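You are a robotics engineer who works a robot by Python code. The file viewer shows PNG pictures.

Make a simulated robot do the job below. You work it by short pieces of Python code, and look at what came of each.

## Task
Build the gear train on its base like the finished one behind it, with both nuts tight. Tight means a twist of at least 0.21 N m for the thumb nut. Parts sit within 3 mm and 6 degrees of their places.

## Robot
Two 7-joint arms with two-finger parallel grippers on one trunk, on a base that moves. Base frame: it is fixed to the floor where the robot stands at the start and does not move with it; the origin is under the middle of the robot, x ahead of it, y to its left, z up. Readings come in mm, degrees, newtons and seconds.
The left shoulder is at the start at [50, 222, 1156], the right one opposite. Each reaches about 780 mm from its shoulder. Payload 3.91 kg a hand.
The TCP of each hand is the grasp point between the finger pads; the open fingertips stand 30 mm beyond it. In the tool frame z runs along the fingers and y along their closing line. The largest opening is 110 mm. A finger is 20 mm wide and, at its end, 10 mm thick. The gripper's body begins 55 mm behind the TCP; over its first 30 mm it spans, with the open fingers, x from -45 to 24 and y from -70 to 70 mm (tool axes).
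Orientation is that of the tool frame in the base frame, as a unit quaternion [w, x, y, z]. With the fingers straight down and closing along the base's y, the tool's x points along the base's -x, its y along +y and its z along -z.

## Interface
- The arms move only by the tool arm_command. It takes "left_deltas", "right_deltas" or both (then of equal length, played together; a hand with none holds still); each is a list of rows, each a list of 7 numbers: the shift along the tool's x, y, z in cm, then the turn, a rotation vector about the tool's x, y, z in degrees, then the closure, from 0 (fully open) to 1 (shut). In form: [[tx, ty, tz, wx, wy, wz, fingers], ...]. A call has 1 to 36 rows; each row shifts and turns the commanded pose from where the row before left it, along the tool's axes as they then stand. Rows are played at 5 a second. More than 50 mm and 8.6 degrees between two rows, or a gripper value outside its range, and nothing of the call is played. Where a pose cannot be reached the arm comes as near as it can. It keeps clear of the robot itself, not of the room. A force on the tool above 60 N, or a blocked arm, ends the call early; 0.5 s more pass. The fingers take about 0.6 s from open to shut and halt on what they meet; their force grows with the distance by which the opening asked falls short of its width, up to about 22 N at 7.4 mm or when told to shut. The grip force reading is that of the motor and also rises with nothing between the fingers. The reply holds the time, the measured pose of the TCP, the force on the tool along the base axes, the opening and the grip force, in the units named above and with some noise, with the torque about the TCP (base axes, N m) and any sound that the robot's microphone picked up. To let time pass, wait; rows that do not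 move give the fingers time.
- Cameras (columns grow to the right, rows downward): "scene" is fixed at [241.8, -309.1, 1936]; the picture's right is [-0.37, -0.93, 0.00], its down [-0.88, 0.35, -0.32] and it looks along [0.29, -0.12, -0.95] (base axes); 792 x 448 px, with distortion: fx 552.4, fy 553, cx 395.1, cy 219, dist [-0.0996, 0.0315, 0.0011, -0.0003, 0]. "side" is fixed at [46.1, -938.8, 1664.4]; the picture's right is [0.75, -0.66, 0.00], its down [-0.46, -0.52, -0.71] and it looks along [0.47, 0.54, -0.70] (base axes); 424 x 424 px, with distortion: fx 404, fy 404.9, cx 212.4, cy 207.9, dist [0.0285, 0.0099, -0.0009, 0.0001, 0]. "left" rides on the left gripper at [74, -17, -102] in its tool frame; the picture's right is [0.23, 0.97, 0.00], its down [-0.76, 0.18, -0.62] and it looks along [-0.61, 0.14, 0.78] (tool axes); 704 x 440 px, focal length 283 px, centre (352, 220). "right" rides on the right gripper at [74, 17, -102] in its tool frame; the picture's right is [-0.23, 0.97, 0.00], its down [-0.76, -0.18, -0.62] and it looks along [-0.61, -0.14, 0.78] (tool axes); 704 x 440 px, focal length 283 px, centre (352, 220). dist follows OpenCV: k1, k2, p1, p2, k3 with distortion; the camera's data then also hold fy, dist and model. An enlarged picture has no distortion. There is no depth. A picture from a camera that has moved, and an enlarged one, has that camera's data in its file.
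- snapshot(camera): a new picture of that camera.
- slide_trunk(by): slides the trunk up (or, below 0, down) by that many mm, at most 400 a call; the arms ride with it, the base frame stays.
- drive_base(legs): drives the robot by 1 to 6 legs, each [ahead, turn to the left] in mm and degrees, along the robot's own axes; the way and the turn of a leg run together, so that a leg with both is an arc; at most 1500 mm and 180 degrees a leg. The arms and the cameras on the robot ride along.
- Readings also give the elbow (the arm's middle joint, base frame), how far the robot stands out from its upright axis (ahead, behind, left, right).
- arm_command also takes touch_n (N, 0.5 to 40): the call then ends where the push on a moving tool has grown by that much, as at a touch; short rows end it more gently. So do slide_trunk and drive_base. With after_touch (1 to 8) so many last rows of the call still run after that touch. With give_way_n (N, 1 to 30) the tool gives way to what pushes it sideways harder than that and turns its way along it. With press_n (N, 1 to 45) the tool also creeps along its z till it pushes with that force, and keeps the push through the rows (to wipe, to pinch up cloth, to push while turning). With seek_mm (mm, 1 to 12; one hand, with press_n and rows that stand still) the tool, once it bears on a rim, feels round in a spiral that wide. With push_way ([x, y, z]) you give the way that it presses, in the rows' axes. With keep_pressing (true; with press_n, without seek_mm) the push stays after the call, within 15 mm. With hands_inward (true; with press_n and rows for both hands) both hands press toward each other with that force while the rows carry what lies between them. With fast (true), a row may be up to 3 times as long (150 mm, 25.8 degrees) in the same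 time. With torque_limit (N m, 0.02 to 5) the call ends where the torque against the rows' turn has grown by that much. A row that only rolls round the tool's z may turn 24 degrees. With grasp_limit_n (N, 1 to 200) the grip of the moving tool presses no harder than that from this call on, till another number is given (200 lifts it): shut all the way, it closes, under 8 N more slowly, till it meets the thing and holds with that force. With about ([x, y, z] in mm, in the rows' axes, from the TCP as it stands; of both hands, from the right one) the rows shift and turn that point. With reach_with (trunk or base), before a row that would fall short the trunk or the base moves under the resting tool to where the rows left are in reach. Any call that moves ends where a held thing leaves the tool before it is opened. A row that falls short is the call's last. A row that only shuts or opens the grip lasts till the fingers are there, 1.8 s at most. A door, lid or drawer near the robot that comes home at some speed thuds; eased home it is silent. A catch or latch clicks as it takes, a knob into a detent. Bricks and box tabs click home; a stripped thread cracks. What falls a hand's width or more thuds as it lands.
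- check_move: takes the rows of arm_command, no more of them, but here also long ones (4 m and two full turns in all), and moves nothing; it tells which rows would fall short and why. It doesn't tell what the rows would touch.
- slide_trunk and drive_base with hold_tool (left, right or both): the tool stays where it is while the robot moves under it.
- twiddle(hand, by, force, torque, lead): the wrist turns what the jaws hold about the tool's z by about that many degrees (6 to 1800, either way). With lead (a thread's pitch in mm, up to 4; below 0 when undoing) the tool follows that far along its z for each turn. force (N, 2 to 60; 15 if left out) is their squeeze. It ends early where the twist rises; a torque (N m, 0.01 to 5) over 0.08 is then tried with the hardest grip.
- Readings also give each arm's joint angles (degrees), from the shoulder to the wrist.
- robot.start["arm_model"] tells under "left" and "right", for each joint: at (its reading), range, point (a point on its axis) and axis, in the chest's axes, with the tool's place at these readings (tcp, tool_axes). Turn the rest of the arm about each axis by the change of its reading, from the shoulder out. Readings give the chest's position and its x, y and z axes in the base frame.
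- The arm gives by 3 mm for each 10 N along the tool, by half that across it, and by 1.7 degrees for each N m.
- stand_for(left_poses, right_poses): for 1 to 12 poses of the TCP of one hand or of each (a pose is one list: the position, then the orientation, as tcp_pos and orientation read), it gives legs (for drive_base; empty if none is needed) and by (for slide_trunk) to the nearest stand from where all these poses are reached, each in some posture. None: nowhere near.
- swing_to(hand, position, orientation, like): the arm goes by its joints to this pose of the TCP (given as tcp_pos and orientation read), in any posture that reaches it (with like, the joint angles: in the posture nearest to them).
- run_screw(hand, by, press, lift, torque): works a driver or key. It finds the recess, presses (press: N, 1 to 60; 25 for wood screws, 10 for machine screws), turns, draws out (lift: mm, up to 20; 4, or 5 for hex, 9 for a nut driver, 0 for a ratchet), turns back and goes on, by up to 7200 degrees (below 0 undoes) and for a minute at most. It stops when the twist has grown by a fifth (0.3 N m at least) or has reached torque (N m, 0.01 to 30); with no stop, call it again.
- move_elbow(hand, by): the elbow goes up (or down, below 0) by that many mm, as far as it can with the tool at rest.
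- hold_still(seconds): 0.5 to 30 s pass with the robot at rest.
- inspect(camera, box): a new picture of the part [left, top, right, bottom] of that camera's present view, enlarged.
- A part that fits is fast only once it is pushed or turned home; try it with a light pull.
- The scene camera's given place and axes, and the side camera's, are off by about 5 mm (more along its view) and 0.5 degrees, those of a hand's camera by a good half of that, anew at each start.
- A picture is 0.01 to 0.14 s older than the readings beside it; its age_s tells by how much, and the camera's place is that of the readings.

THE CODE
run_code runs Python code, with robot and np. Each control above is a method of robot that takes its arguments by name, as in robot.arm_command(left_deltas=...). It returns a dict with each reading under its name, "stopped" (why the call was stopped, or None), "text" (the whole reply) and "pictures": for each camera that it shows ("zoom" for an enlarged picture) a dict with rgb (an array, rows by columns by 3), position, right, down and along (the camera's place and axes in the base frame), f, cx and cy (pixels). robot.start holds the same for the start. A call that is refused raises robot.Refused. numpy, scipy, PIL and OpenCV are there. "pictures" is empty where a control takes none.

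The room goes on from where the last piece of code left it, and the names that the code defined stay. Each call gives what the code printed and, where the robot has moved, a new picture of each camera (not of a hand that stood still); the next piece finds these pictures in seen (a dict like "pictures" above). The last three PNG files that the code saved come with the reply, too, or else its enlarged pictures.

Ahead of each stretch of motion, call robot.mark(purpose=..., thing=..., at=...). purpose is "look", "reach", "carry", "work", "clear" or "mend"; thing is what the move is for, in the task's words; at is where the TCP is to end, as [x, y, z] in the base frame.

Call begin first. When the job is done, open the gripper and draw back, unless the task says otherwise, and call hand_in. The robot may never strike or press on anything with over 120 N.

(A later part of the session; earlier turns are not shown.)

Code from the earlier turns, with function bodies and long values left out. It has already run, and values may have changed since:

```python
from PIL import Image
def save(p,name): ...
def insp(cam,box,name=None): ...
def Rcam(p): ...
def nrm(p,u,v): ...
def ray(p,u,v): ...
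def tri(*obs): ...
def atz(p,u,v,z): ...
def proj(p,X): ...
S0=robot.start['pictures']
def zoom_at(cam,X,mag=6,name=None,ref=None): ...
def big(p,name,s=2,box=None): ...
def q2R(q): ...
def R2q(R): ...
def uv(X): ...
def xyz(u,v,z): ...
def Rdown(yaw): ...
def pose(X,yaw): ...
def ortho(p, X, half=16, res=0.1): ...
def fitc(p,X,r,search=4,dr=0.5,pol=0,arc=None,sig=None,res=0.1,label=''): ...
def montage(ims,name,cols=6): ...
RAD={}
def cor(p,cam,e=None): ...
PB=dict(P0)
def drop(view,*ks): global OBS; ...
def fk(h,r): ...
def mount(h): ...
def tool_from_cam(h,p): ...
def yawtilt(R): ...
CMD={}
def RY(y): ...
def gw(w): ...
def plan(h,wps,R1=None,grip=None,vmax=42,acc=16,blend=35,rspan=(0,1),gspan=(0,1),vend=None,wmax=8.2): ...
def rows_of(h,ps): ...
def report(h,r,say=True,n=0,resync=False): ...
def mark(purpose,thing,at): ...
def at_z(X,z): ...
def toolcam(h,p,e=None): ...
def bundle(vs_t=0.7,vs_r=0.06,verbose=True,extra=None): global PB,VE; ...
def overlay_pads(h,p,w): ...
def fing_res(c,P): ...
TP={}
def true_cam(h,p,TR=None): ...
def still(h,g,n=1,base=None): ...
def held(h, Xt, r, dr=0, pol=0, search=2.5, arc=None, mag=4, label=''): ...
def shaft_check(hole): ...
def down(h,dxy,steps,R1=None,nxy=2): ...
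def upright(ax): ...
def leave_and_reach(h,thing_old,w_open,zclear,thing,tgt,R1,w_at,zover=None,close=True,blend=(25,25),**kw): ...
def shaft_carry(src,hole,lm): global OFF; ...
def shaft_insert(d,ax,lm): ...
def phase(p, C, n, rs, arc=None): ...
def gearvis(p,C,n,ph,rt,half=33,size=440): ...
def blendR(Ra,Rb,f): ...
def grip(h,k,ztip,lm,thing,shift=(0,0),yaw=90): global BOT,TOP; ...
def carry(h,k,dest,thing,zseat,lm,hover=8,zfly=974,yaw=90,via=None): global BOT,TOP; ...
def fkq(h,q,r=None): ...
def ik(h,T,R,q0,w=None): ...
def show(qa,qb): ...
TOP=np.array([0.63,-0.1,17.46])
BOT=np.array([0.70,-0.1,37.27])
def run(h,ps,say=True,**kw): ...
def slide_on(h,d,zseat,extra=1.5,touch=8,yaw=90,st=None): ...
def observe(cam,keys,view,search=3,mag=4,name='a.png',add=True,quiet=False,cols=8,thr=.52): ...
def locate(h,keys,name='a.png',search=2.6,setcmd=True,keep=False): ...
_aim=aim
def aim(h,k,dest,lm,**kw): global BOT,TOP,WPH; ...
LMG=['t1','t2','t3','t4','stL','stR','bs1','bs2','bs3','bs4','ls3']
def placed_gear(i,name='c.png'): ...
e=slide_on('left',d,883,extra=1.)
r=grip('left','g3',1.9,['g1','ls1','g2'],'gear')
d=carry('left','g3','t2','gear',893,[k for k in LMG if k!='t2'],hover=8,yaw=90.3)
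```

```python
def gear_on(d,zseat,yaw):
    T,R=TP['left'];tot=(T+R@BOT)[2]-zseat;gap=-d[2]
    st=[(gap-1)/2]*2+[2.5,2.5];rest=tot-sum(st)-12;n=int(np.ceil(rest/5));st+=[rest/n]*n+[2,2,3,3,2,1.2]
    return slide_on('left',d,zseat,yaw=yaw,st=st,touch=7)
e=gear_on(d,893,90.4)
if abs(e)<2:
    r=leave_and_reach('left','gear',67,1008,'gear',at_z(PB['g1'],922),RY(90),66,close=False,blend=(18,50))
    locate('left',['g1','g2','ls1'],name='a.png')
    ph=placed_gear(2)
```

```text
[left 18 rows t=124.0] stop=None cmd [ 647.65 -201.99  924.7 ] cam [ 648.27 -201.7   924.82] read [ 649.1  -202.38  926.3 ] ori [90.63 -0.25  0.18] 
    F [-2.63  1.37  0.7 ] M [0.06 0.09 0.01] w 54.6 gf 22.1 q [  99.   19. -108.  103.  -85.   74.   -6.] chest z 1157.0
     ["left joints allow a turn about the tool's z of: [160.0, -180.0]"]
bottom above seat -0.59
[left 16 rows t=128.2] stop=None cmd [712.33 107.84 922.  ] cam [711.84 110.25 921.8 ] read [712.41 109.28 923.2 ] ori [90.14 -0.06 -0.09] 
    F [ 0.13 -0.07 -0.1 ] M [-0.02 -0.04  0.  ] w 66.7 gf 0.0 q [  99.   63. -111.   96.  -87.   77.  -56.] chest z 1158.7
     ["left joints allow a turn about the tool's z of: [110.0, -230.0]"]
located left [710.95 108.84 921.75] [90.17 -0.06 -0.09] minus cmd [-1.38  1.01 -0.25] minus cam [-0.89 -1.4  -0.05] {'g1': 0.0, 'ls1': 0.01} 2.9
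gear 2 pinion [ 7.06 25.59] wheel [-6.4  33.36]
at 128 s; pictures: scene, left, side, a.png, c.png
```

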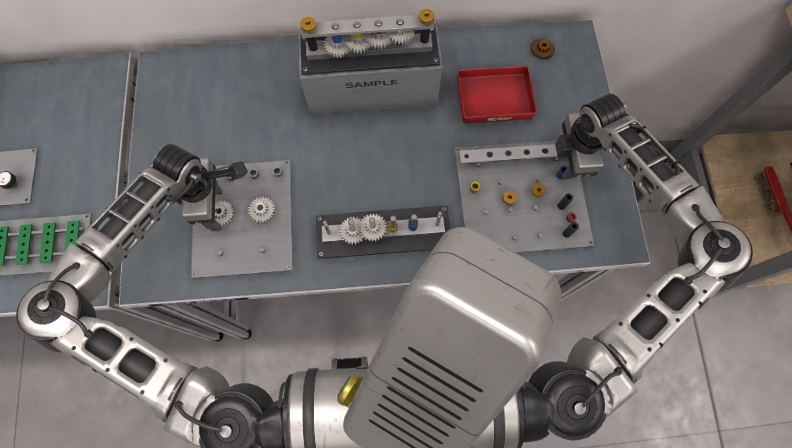

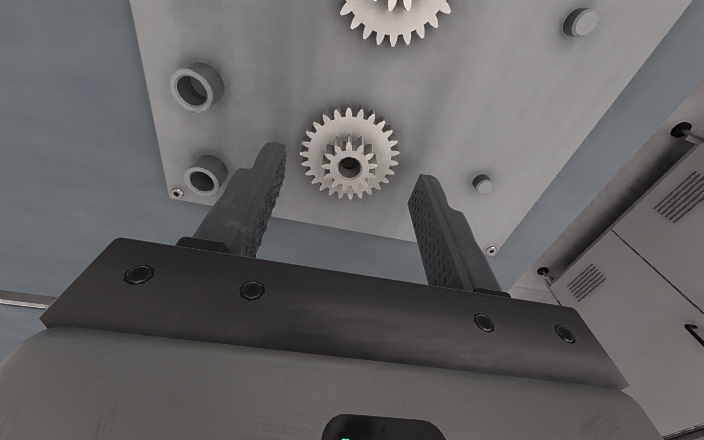

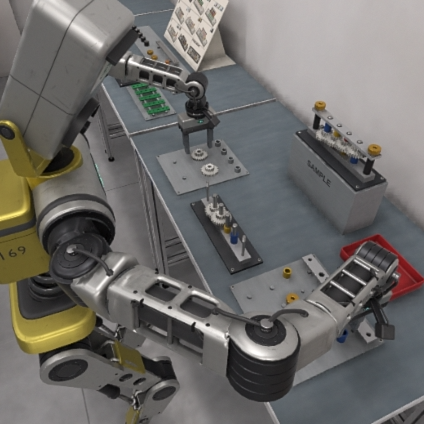

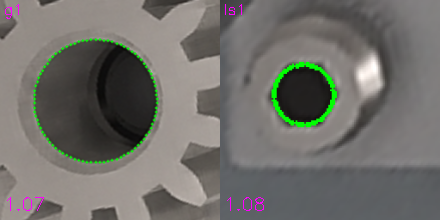

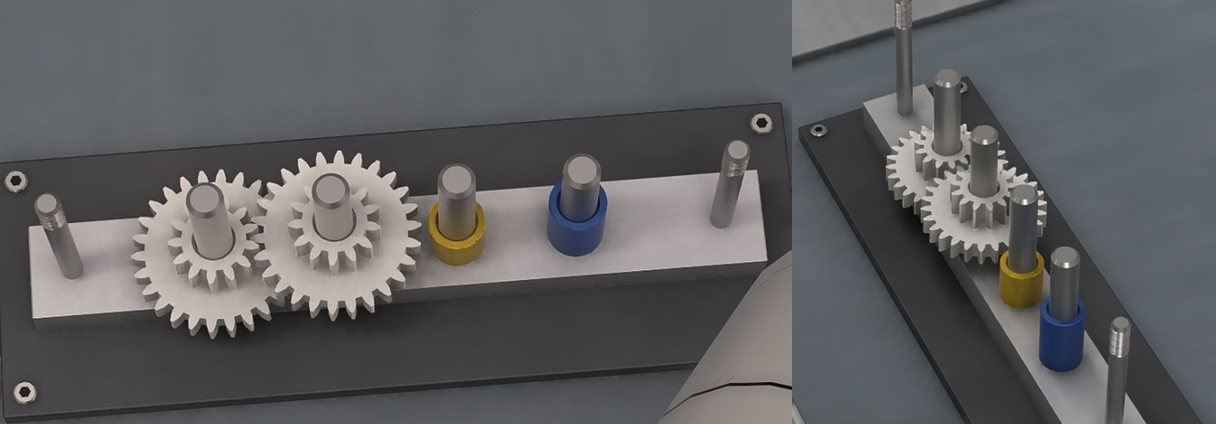

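```python
PB['ls4']=PB['ls1']+PB['ls3']-PB['ls2'];RAD['ls4']=RAD['ls1']
PB['rs4']=PB['rs1']+PB['rs3']-PB['rs2'];RAD['rs4']=RAD['ls1']
locate('left',['g1','ls4','ls1'],name=None)
r=grip('left','g1',1.8,['ls4','ls1'],'gear')
assert 51<r['left_gripper_width']<58
d=carry('left','g1','t3','gear',903,[k for k in LMG if k!='t3'],hover=8,yaw=89.8)
```

```text
located left [711.   108.73 922.  ] [90.17 -0.01 -0.09] minus cmd [ 0.05 -0.11  0.25] minus cam [-0.84 -1.51  0.2 ] {'g1': 0.06, 'ls4': 0.05, 'ls1': 0.03} 4.4
[left 5 rows t=130.1] stop=None cmd [712.33 107.84 896.6 ] cam [712.59 108.43 895.34] read [713.   106.43 896.1 ] ori [90.15 -0.01 -0.28] 
    F [-0.12  0.38  0.2 ] M [-0.02  0.02  0.02] w 54.8 gf 22.3 q [  96.   62. -112.   95.  -88.   73.  -56.] chest z 1158.7
     ["left joints allow a turn about the tool's z of: [110.0, -220.0]"]
located left [712.57 108.11 896.12] [90.18 -0.   -0.28] minus cmd [ 0.23  0.27 -0.48] minus cam [-0.02 -0.32  0.78] {'ls4': 0.03, 'ls1': 0.02} 2.1
top expected [ 0.21  0.24 11.79] seen [-0.02 -0.09 11.79] 0.96 bot [-0.12 -0.09 31.32]
[left 16 rows t=133.6] stop=None cmd [ 647.56 -242.51  986.12] cam [ 648.74 -241.84  986.07] read [ 648.72 -243.08  985.3 ] ori [89.73 -0.04  0.05] 
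    F [ 0.06 -0.19  0.1 ] M [-0.03  0.   -0.02] w 54.8 gf 21.7 q [ 105.   13. -103.   98.  -77.   79.   -7.] chest z 1156.8
     ["left joints allow a turn about the tool's z of: [160.0, -210.0]"]
located left [ 648.54 -242.54  986.57] [89.75 -0.04  0.05] minus cmd [ 0.98 -0.03  0.45] minus cam [-0.2 -0.7  0.5] {'t1': 0.25, 't4': 0.15, 'bs1': 0.04, 'bs4': 0.03} 2.9
moved in hand [-0.   -0.03 -0.  ] 0.75
phase pinion [ 6.08 12.89] wheel [ 6.32 15.89]
dest-bottom [-0.96 -0.   -8.45]
at 134 s; pictures: scene, left, side, a.png, b.png
```

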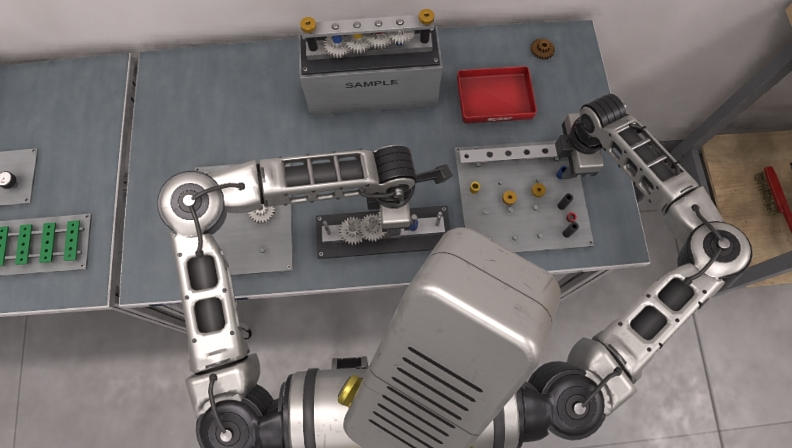

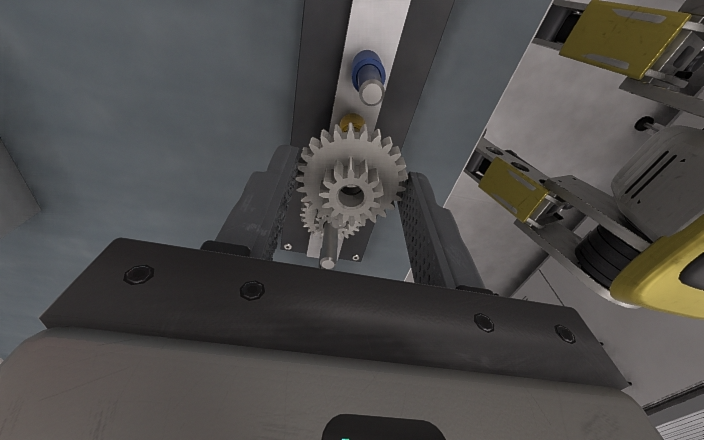

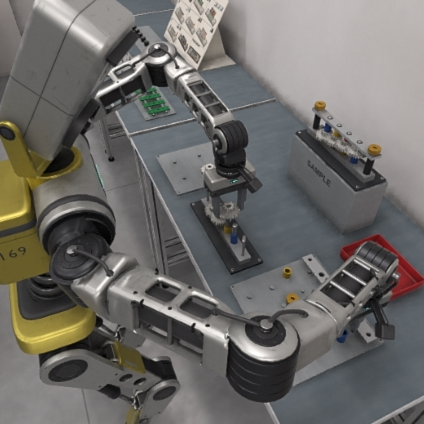

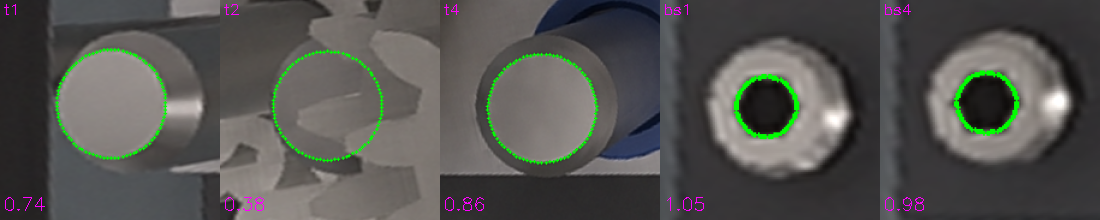

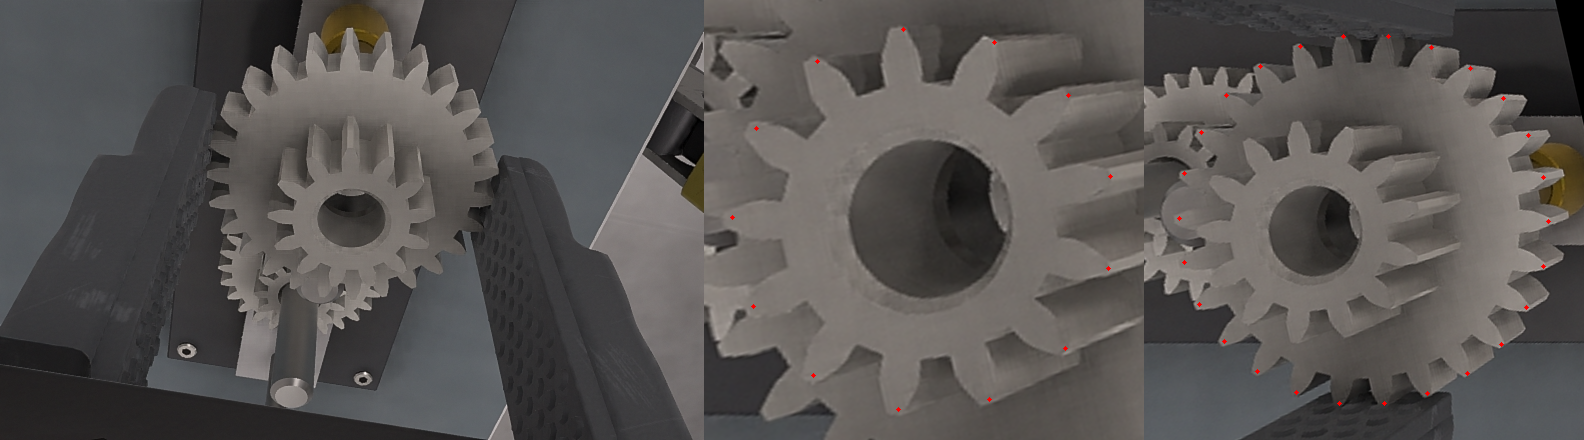

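```python
e=gear_on(d,903,90.)
if abs(e)<2:
    r=leave_and_reach('left','gear',67,1008,'gear',at_z(PB['g2'],922),RY(90),67,close=False,blend=(18,50))
    locate('left',['g2','ls1','ls2','ls3','ls4'],name='a.png')
    ph=placed_gear(3)
```

```text
[left 16 rows t=137.0] stop=None cmd [ 647.57 -242.53  933.12] cam [ 645.94 -242.88  934.55] read [ 647.06 -243.81  935.3 ] ori [89.68  0.05  0.05] 
    F [-0.5   0.26 -0.2 ] M [-0.01 -0.   -0.01] w 54.8 gf 22.3 q [ 100.   12. -107.   98.  -82.   74.   -6.] chest z 1156.7
     ["left joints allow a turn about the tool's z of: [160.0, -180.0]"]
bottom above seat 0.48
[left 14 rows t=140.5] stop=None cmd [712.48  22.74 922.  ] cam [709.39  24.09 922.7 ] read [710.82  23.22 922.5 ] ori [90.32  0.01  0.07] 
    F [-0.05  0.51 -0.1 ] M [-0.01  0.01 -0.01] w 66.6 gf 0.1 q [  99.   52. -111.  101.  -87.   76.  -42.] chest z 1156.6
     ["left joints allow a turn about the tool's z of: [130.0, -210.0]"]
located left [710.35  22.8  922.76] [90.21 -0.03  0.06] minus cmd [-2.13  0.06  0.76] minus cam [ 0.96 -1.28  0.07] {'g2': 0.08, 'ls2': 0.07} 5.5
gear 3 pinion [ 7.96 24.7 ] wheel [-6.72 29.76]
at 141 s; pictures: scene, left, side, a.png, c.png
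```

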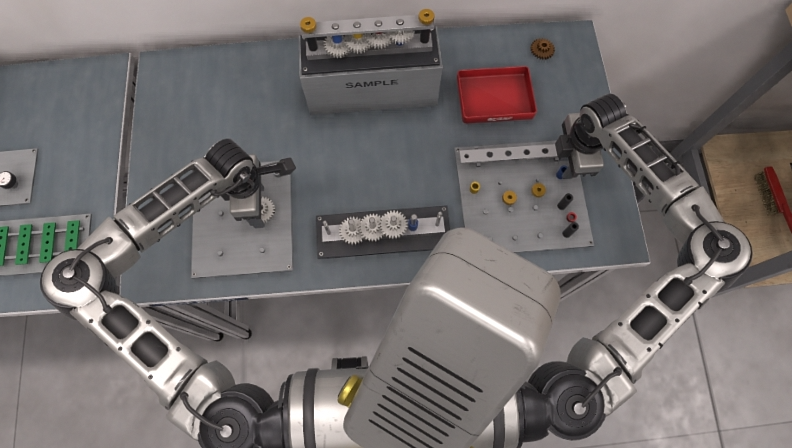

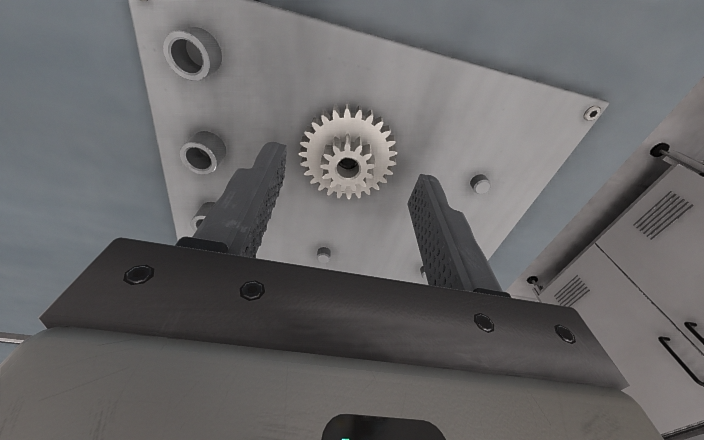

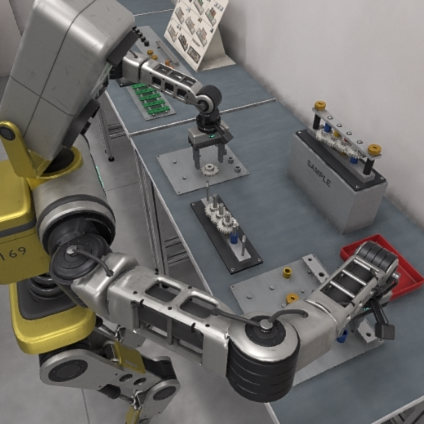

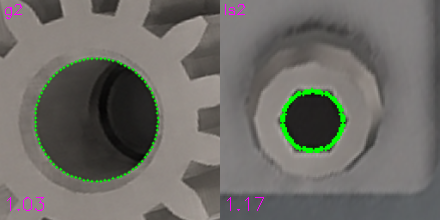

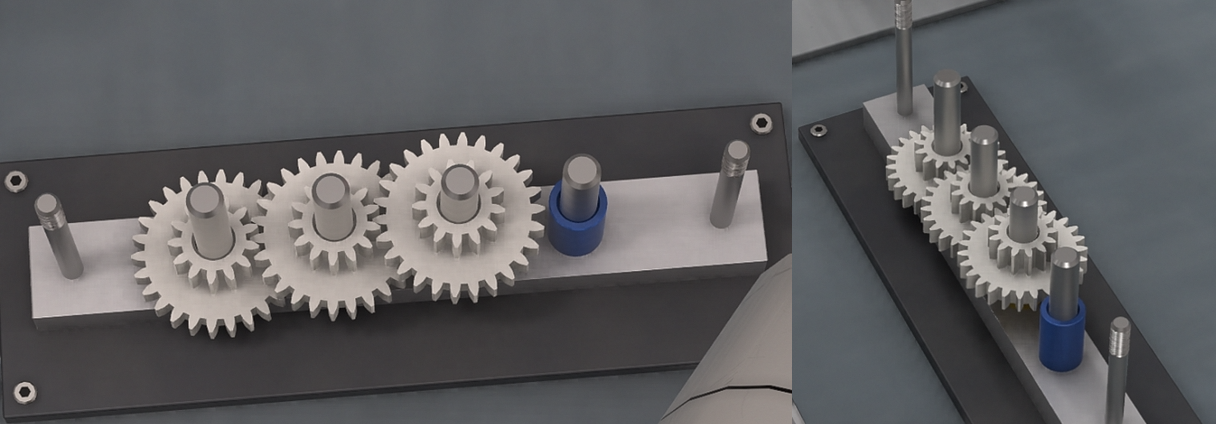

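```python
r=grip('left','g2',1.8,['ls2','ls3'],'gear')
assert 51<r['left_gripper_width']<58
d=carry('left','g2','t4','gear',913,[k for k in LMG if k!='t4'],hover=8,yaw=89.8)
```

```text
[left 5 rows t=142.5] stop=None cmd [712.48  22.74 896.6 ] cam [713.87  24.32 897.01] read [713.03  23.5  895.8 ] ori [90.21  0.02  0.01] 
    F [-0.04 -0.22  1.  ] M [-0.02  0.03 -0.04] w 54.5 gf 21.9 q [  96.   52. -111.   99.  -89.   73.  -42.] chest z 1156.6
     ["left joints allow a turn about the tool's z of: [130.0, -210.0]"]
located left [713.72  23.31 897.02] [90.22  0.02  0.01] minus cmd [1.23 0.57 0.42] minus cam [-0.15 -1.    0.01] {'ls2': 0.01} 1.1
top expected [ 0.57  1.24 12.71] seen [ 0.08 -0.01 12.71] 0.94 bot [ 0.09 -0.01 32.22]
[left 15 rows t=145.6] stop=None cmd [ 647.86 -281.83  987.02] cam [ 649.66 -281.84  987.39] read [ 650.84 -283.4   988.5 ] ori [89.71  0.06 -0.23] 
    F [-0.13 -0.25 -0.3 ] M [-0.   -0.02 -0.05] w 54.5 gf 21.9 q [ 104.    6. -102.   91.  -76.   79.   -6.] chest z 1157.1
     ["left joints allow a turn about the tool's z of: [160.0, -210.0]"]
located left [ 649.33 -281.99  987.57] [89.72  0.05 -0.23] minus cmd [ 1.48 -0.16  0.55] minus cam [-0.33 -0.15  0.18] {'t2': 0.07, 'stR': 0.03, 'bs3': 0.02} 0.5
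moved in hand [ 0.02 -0.04  0.  ] 0.8
phase pinion [ 6.04 13.06] wheel [ 6.22 15.77]
dest-bottom [-1.5   0.29 -8.55]
at 146 s; pictures: scene, left, side, a.png, b.png
```

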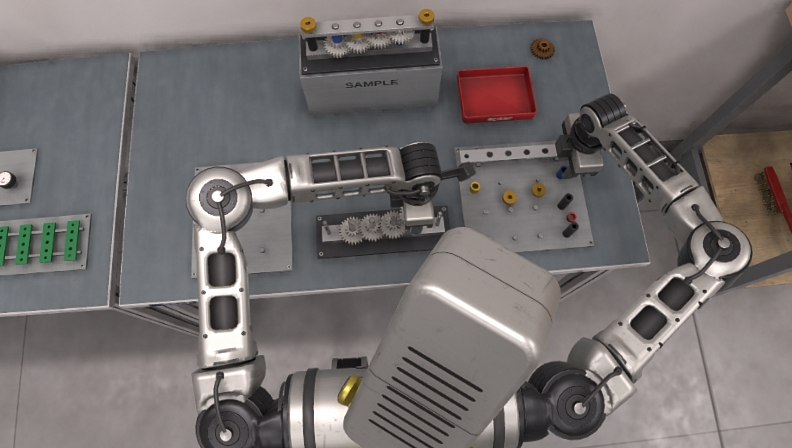

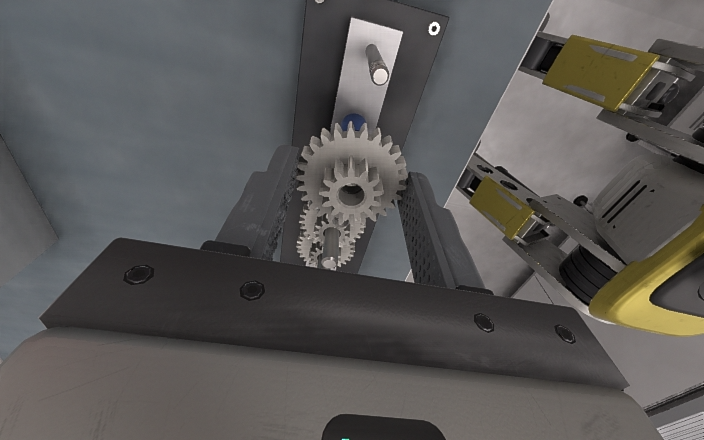

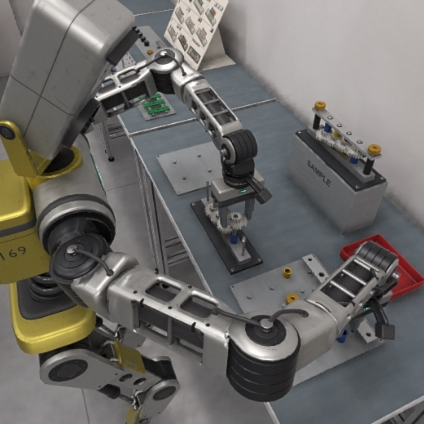

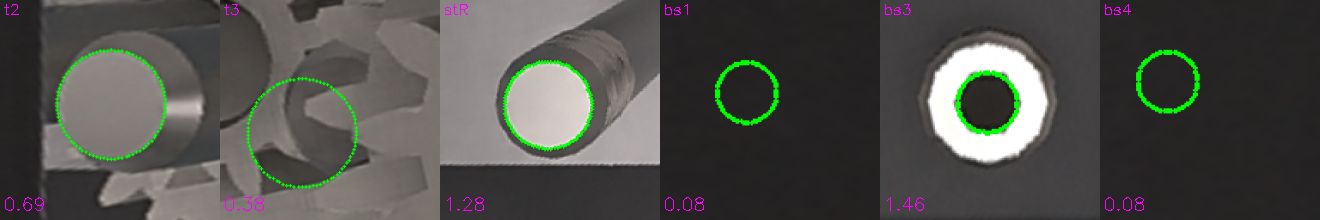

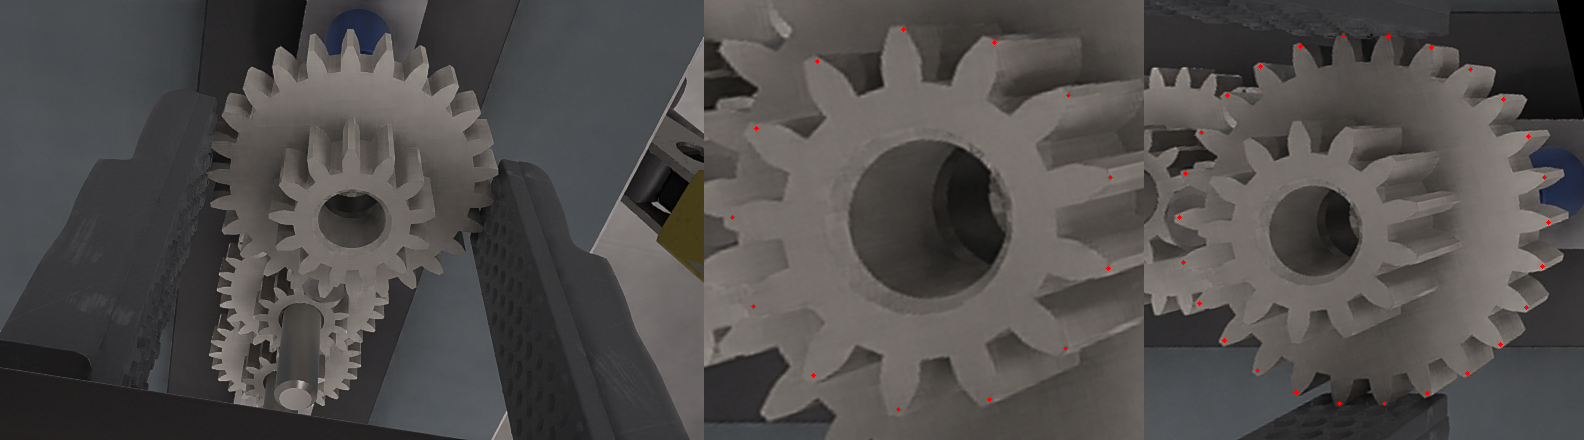

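```python
e=gear_on(d,913,90.)
if abs(e)<2:
    c=CMD['left'][0];tgt=xyz(680,150,1040)
    mark('clear','gear',tgt)
    run('left',still('left',gw(67)),say=False)
    r=run('left',plan('left',[at_z(c,1015),tgt],RY(90),blend=20))
    placed_gear(4)
    locate('right',['bluB','rs2','rs3','br5','postA','postB','redB'],name='a.png')
```

```text
[left 14 rows t=148.7] stop=None cmd [ 647.84 -281.77  944.01] cam [ 647.14 -279.15  944.78] read [ 647.15 -281.    945.3 ] ori [89.66  0.01 -0.17] 
    F [0.6  0.09 0.5 ] M [ 0.02 -0.02 -0.02] w 54.5 gf 22.0 q [ 100.    5. -106.   92.  -80.   75.   -5.] chest z 1157.1
     ["left joints allow a turn about the tool's z of: [160.0, -180.0]"]
bottom above seat -0.26
[left 15 rows t=152.7] stop=None cmd [ 680.  150. 1040.] cam [ 678.99  152.03 1042.18] read [ 678.95  150.22 1041.9 ] ori [89.64  0.13  0.02] 
    F [-0.73 -0.34  0.2 ] M [-0.01 -0.01  0.  ] w 66.5 gf 0.0 q [ 112.   72. -103.  100.  -82.   97.  -62.] chest z 1157.4
     ["left joints allow a turn about the tool's z of: [110.0, -230.0]"]
gear 4 pinion [ 5.64 27.65] wheel [ 5.92 31.74]
located right [ 742.71 -604.12  933.19] [90.08  0.05  0.08] minus cmd [0.04 0.11 0.32] minus cam [ 1.35 -0.59 -0.14] {'bluB': 0.03, 'rs3': 0.06, 'br5': 0.03, 'postA': 0.02, 'postB': 0.08, 'redB': 0.06} 4.3
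at 153 s; pictures: scene, left, side, c.png, a.png
```

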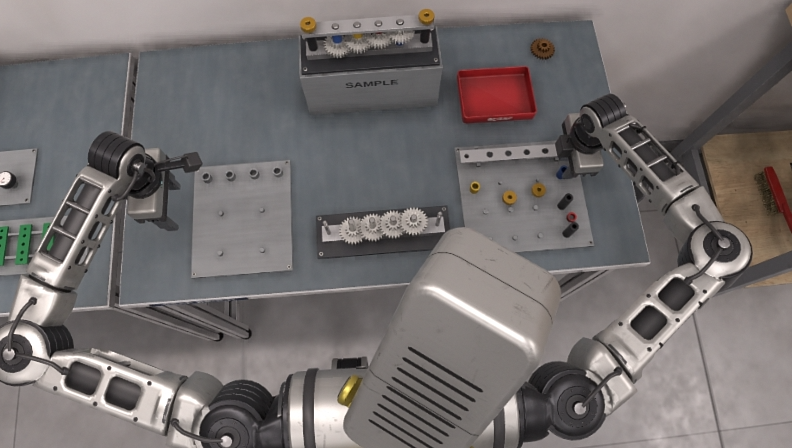

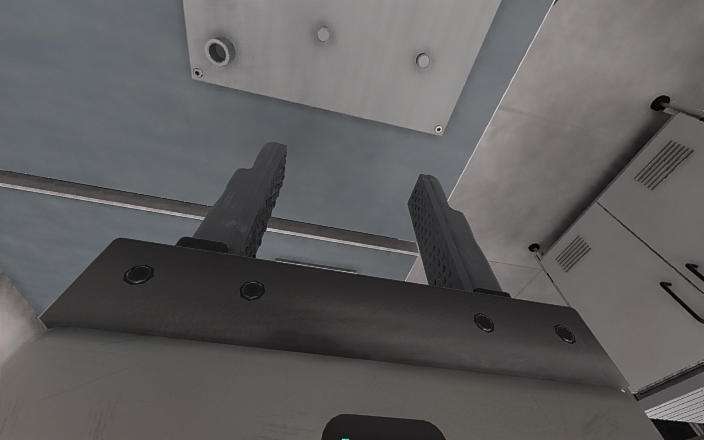

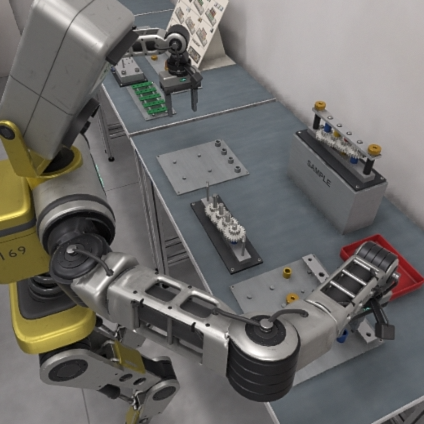

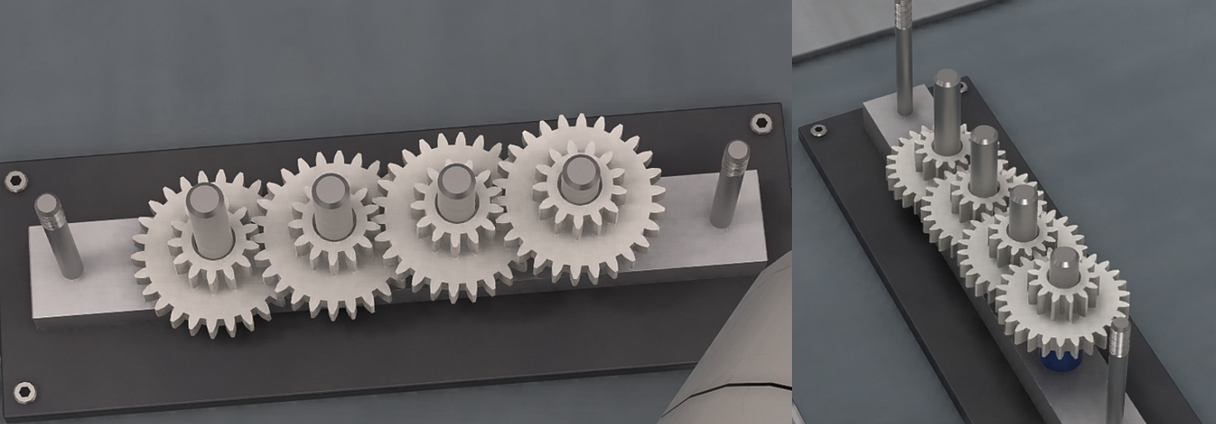

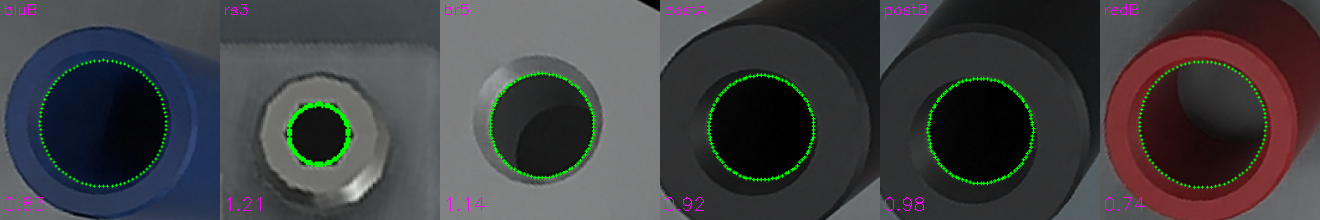

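```python
def tops():
    pz=cor(zoom_at('scene',xyz(648,-222,930),6,ref=cor(S0['scene'],'scene')),'scene')
    for i in'1234':
        X=at_z(PB['h'+i],946.8);f=fitc(pz,X,4.53,.8,0,0);print('t'+i,uv(f['C']-X)[:2],round(f['score'],2),end='; ')
        if f['score']>.45:PB['t'+i]=f['C']
    print()
tops()
r=grip('right','bluB',12,['rs3','br5','postA','postB','redB','rs2'],'blue spacer')
assert 15<r['right_gripper_width']<20
d=carry('right','bluB','t1','blue spacer',903,['t2','t3','stL','bs1','bs4','ls2','ls3'],via=50)
```

```text
t1 [-0.04  0.17] 0.67; t2 [-0.22  0.2 ] 0.69; t3 [-0.25  0.12] 0.67; t4 [-0.42  0.37] 0.68; 
[right 5 rows t=154.2] stop=None cmd [ 741.51 -604.65  906.8 ] cam [ 740.09 -604.61  906.25] read [ 740.22 -605.12  907.  ] ori [90.13  0.03  0.11] 
    F [ 0.48  0.15 -0.1 ] M [-0.03 -0.01  0.02] w 17.6 gf 22.0 q [  98.   57. -114.   82.   97.  -74.  -68.] chest z 1157.4
     ["right joints allow a turn about the tool's z of: [240.0, -100.0]"]
located right [ 740.21 -605.2   906.59] [90.1   0.05  0.09] minus cmd [-1.29 -0.55 -0.21] minus cam [ 0.13 -0.59  0.34] {'rs3': 0.07, 'br5': 0.04, 'postA': 0.04, 'postB': 0.11, 'redB': 0.1} 4.3
top expected [-0.53 -1.28 12.02] seen [-0.64 -0.18 12.02] 0.67 bot [-0.6  -0.18 41.8 ]
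[right 18 rows t=158.0] stop=None cmd [ 647.42 -163.51  996.6 ] cam [ 646.75 -164.38  997.92] read [ 645.36 -164.24  997.2 ] ori [90.14  0.01 -0.06] 
    F [ 0.48  0.47 -0.3 ] M [-0.02  0.02 -0.01] w 17.6 gf 22.2 q [ 108.    1. -104.   88.  108.  -77.   -8.] chest z 1157.9
     ["right joints allow a turn about the tool's z of: [210.0, -160.0]"]
located right [ 645.84 -164.02  997.17] [90.16  0.02 -0.08] minus cmd [-1.58 -0.51  0.57] minus cam [-0.91  0.36 -0.75] {'stL': 0.02, 'bs4': 0.02, 'ls2': 0.05, 'ls3': 0.02} 3.1
moved in hand: top [-0.01  0.04 -0.  ] 0.52 bottom [-0.09  0.18 -0.4 ] 0.98
dest-bottom [ 1.57  0.57 -8.57]
at 158 s; pictures: scene, right, side, a.png, b.png
```

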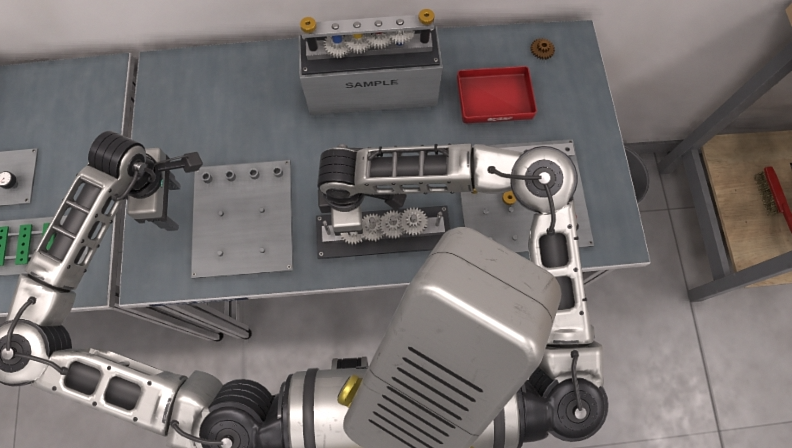

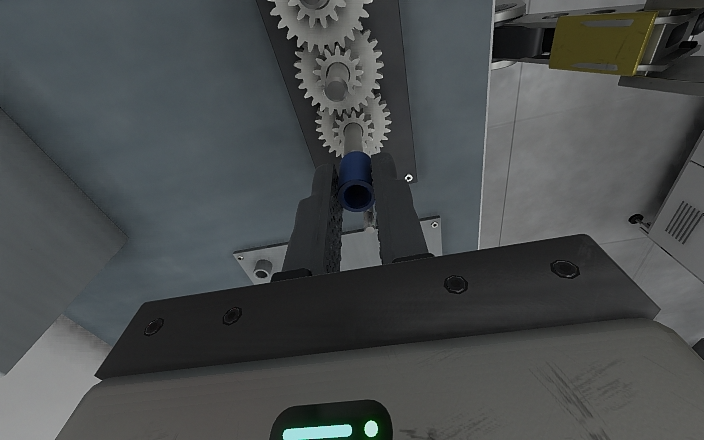

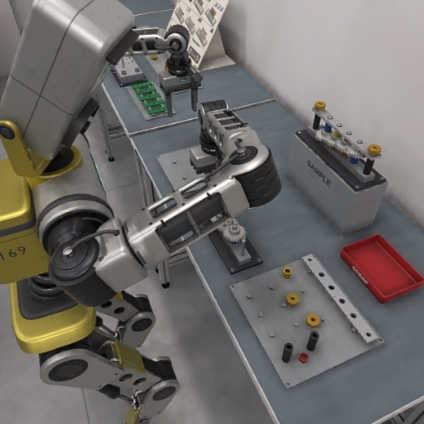

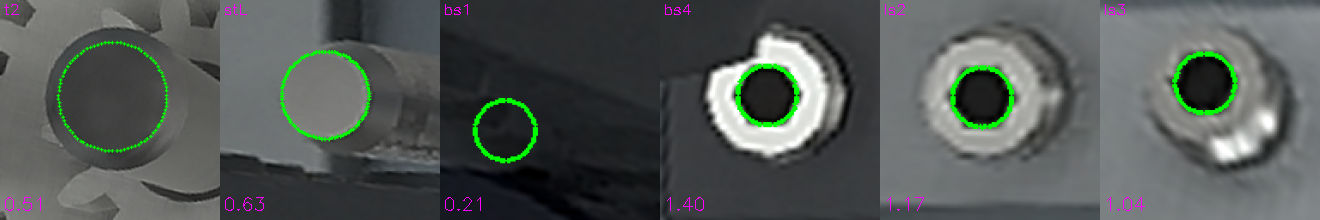

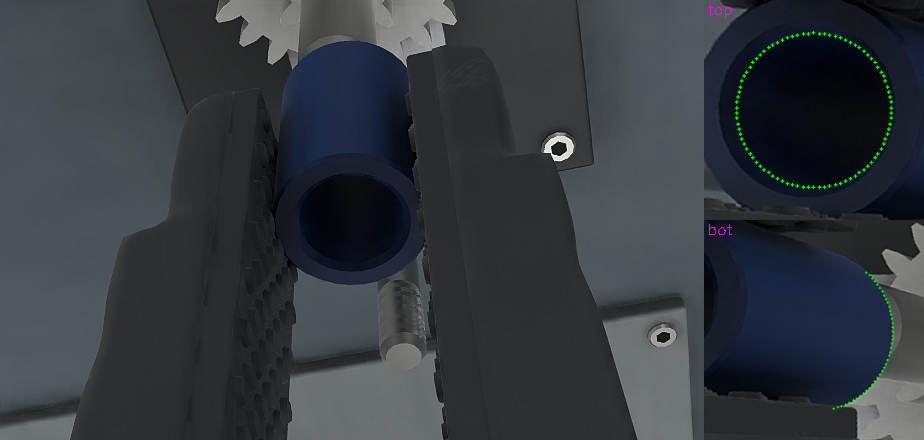

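```python
e=slide_on('right',d*[.85,.85,1],902.8,extra=1.)
if abs(e)<2:
    r=leave_and_reach('right','blue spacer',30,1008,'yellow spacer',at_z(PB['yelA'],923),RY(90),30,close=False,blend=(20,45))
    locate('right',['yelA','rs1','rs4','br0','br1','bs2','bs3','nutA'],name='a.png')
```

```text
[right 14 rows t=161.3] stop=None cmd [ 647.18 -163.56  943.6 ] cam [ 647.85 -164.29  944.86] read [ 648.2  -162.29  943.6 ] ori [90.13  0.1  -0.06] 
    F [-0.64 -0.62  3.  ] M [ 0.   -0.01  0.03] w 17.6 gf 22.6 q [ 103.   -0. -109.   88.  104.  -72.   -7.] chest z 1155.7
     ["right joints allow a turn about the tool's z of: [200.0, -160.0]"]
bottom above seat -0.16
[right 14 rows t=165.0] stop=None cmd [ 723.5  -417.38  923.  ] cam [ 722.18 -418.71  923.59] read [ 721.94 -419.11  922.3 ] ori [90.13  0.15 -0.04] 
    F [-0.29 -0.41  0.1 ] M [0.   0.   0.03] w 30.3 gf 0.2 q [ 101.   39. -114.   96.   97.  -73.  -37.] chest z 1157.4
     ["right joints allow a turn about the tool's z of: [210.0, -130.0]"]
  dropped rs4 167.9
located right [ 723.06 -418.35  922.54] [90.15  0.18 -0.04] minus cmd [-0.44 -0.97 -0.46] minus cam [ 0.88  0.36 -1.05] {'yelA': 0.03, 'rs1': 0.03, 'br0': 0.03, 'br1': 0.02, 'bs3': 0.02} 4.7
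at 165 s; pictures: scene, right, side, a.png
```

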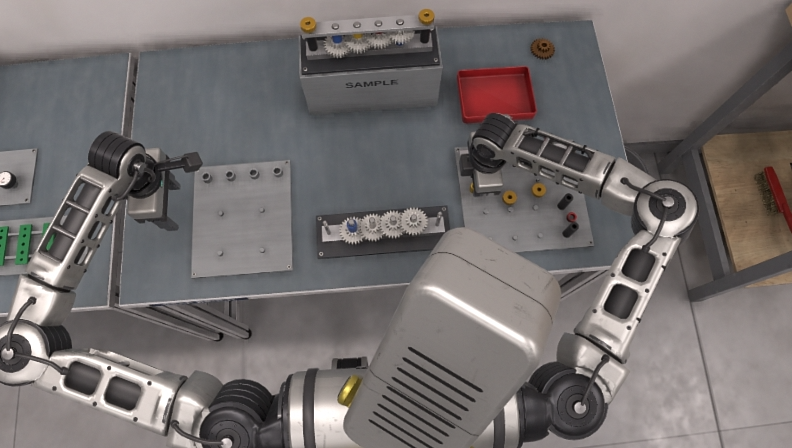

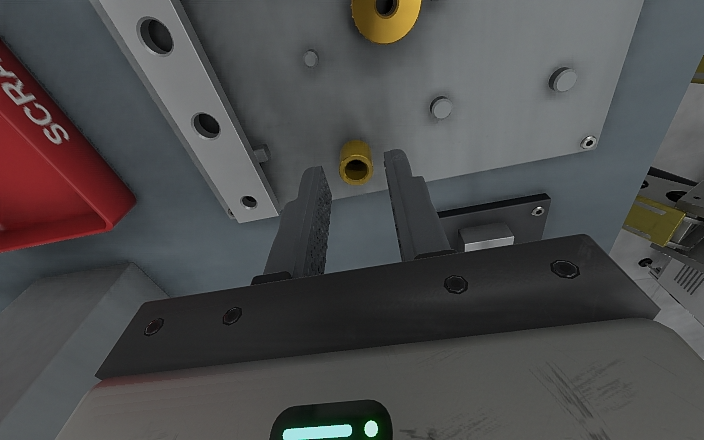

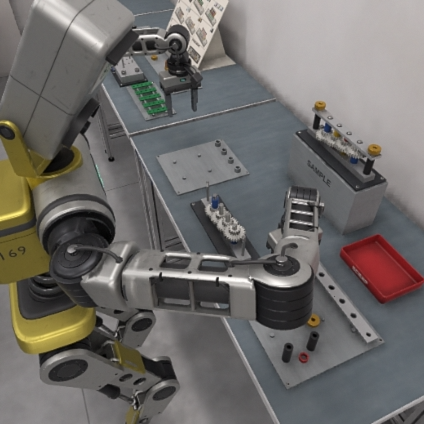

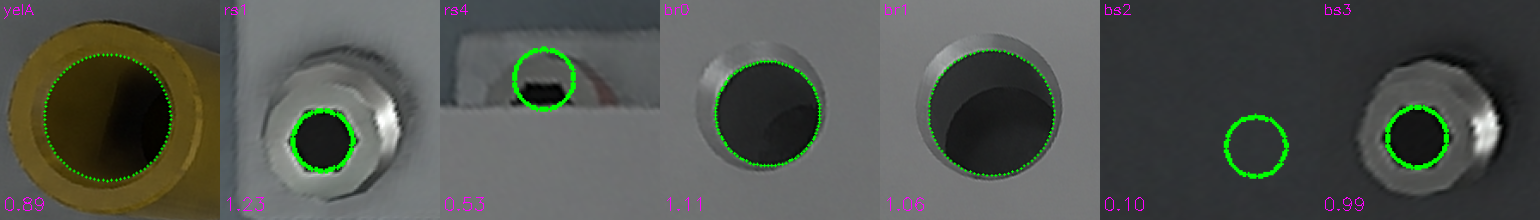

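```python
r=grip('right','yelA',6,['rs1','br0','br1','bs2','bs3'],'yellow spacer')
assert 15<r['right_gripper_width']<20
d=carry('right','yelA','t2','yellow spacer',913,['t1','t3','stL','bs1','bs4','ls2','ls3'],via=50)
assert np.linalg.norm(d[:2])<2.5 and 6<-d[2]<10.5
e=slide_on('right',d*[.85,.85,1],912.8,extra=1.)
if abs(e)<2:
    r=leave_and_reach('right','yellow spacer',30,1008,'black post',at_z(PB['postA'],955),RY(90),30,close=False,blend=(20,35))
    locate('right',['postA','postB','redB','rs2','rs3','br5','br4','nutB','nutA'],name='c.png')
```

```text
[right 5 rows t=166.5] stop=None cmd [ 723.5  -417.38  900.8 ] cam [ 723.29 -416.92  901.22] read [ 724.09 -417.27  902.1 ] ori [90.15  0.03  0.55] 
    F [-0.47  0.17 -0.3 ] M [ 0.04 -0.01  0.01] w 17.9 gf 21.8 q [  98.   38. -114.   94.   95.  -70.  -37.] chest z 1157.4
     ["right joints allow a turn about the tool's z of: [210.0, -130.0]"]
located right [ 724.24 -416.71  900.76] [90.2   0.08  0.52] minus cmd [ 0.73  0.67 -0.04] minus cam [ 0.95  0.22 -0.46] {'rs1': 0.05, 'br0': 0.08, 'br1': 0.03, 'bs2': 0.09, 'bs3': 0.04} 4.7
top expected [ 0.82  0.76 16.11] seen [ 0.91 -0.09 16.11] 0.68 bot [ 1.09 -0.09 35.95]
[right 13 rows t=169.3] stop=None cmd [ 647.39 -201.44  990.75] cam [ 647.74 -200.71  991.03] read [ 647.76 -201.12  991.  ] ori [90.07  0.04  0.48] 
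    F [ 0.5  -0.58 -0.7 ] M [ 0.01 -0.03  0.02] w 17.9 gf 21.7 q [ 108.    8. -105.   95.  107.  -76.   -8.] chest z 1156.3
     ["right joints allow a turn about the tool's z of: [210.0, -160.0]"]
located right [ 647.99 -200.4   991.36] [90.13  0.05  0.45] minus cmd [0.6  1.04 0.61] minus cam [0.25 0.31 0.33] {'t1': 0.24, 'bs1': 0.09, 'bs4': 0.04, 'ls2': 0.06, 'ls3': 0.02} 3.6
moved in hand: top [-0.03  0.04  0.  ] 0.3 bottom [-0.15  0.05 -0.4 ] 0.83
dest-bottom [-0.63 -1.32 -8.6 ]
[right 12 rows t=172.1] stop=None cmd [ 647.47 -201.38  947.76] cam [ 647.88 -202.59  948.97] read [ 647.24 -202.13  948.9 ] ori [89.78  0.18  0.09] 
    F [-0.61 -0.72  3.1 ] M [-0.01 -0.    0.02] w 17.9 gf 21.7 q [ 104.    7. -109.   95.  103.  -72.   -7.] chest z 1158.0
     ["right joints allow a turn about the tool's z of: [210.0, -160.0]"]
bottom above seat 0.19
[right 16 rows t=176.2] stop=None cmd [ 673.24 -594.92  955.  ] cam [ 671.89 -594.42  955.15] read [ 671.83 -594.39  955.7 ] ori [89.78  0.06 -0.13] 
    F [0.23 0.28 0.1 ] M [ 0.01  0.   -0.02] w 30.0 gf 0.0 q [ 109.   69. -116.  103.   95.  -81.  -59.] chest z 1156.6
     ["right joints allow a turn about the tool's z of: [230.0, -110.0]"]
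located right [ 671.38 -595.72  956.06] [89.83  0.09 -0.19] minus cmd [-1.86 -0.79  1.06] minus cam [-0.5  -1.3   0.91] {'postA': 0.03, 'postB': 0.04, 'redB': 0.07, 'rs2': 0.04, 'rs3': 0.08, 'br5': 0.03, 'br4': 0.02, 'nutA': 0.1} 8.4
at 176 s; pictures: scene, right, side, a.png, b.png, c.png
```

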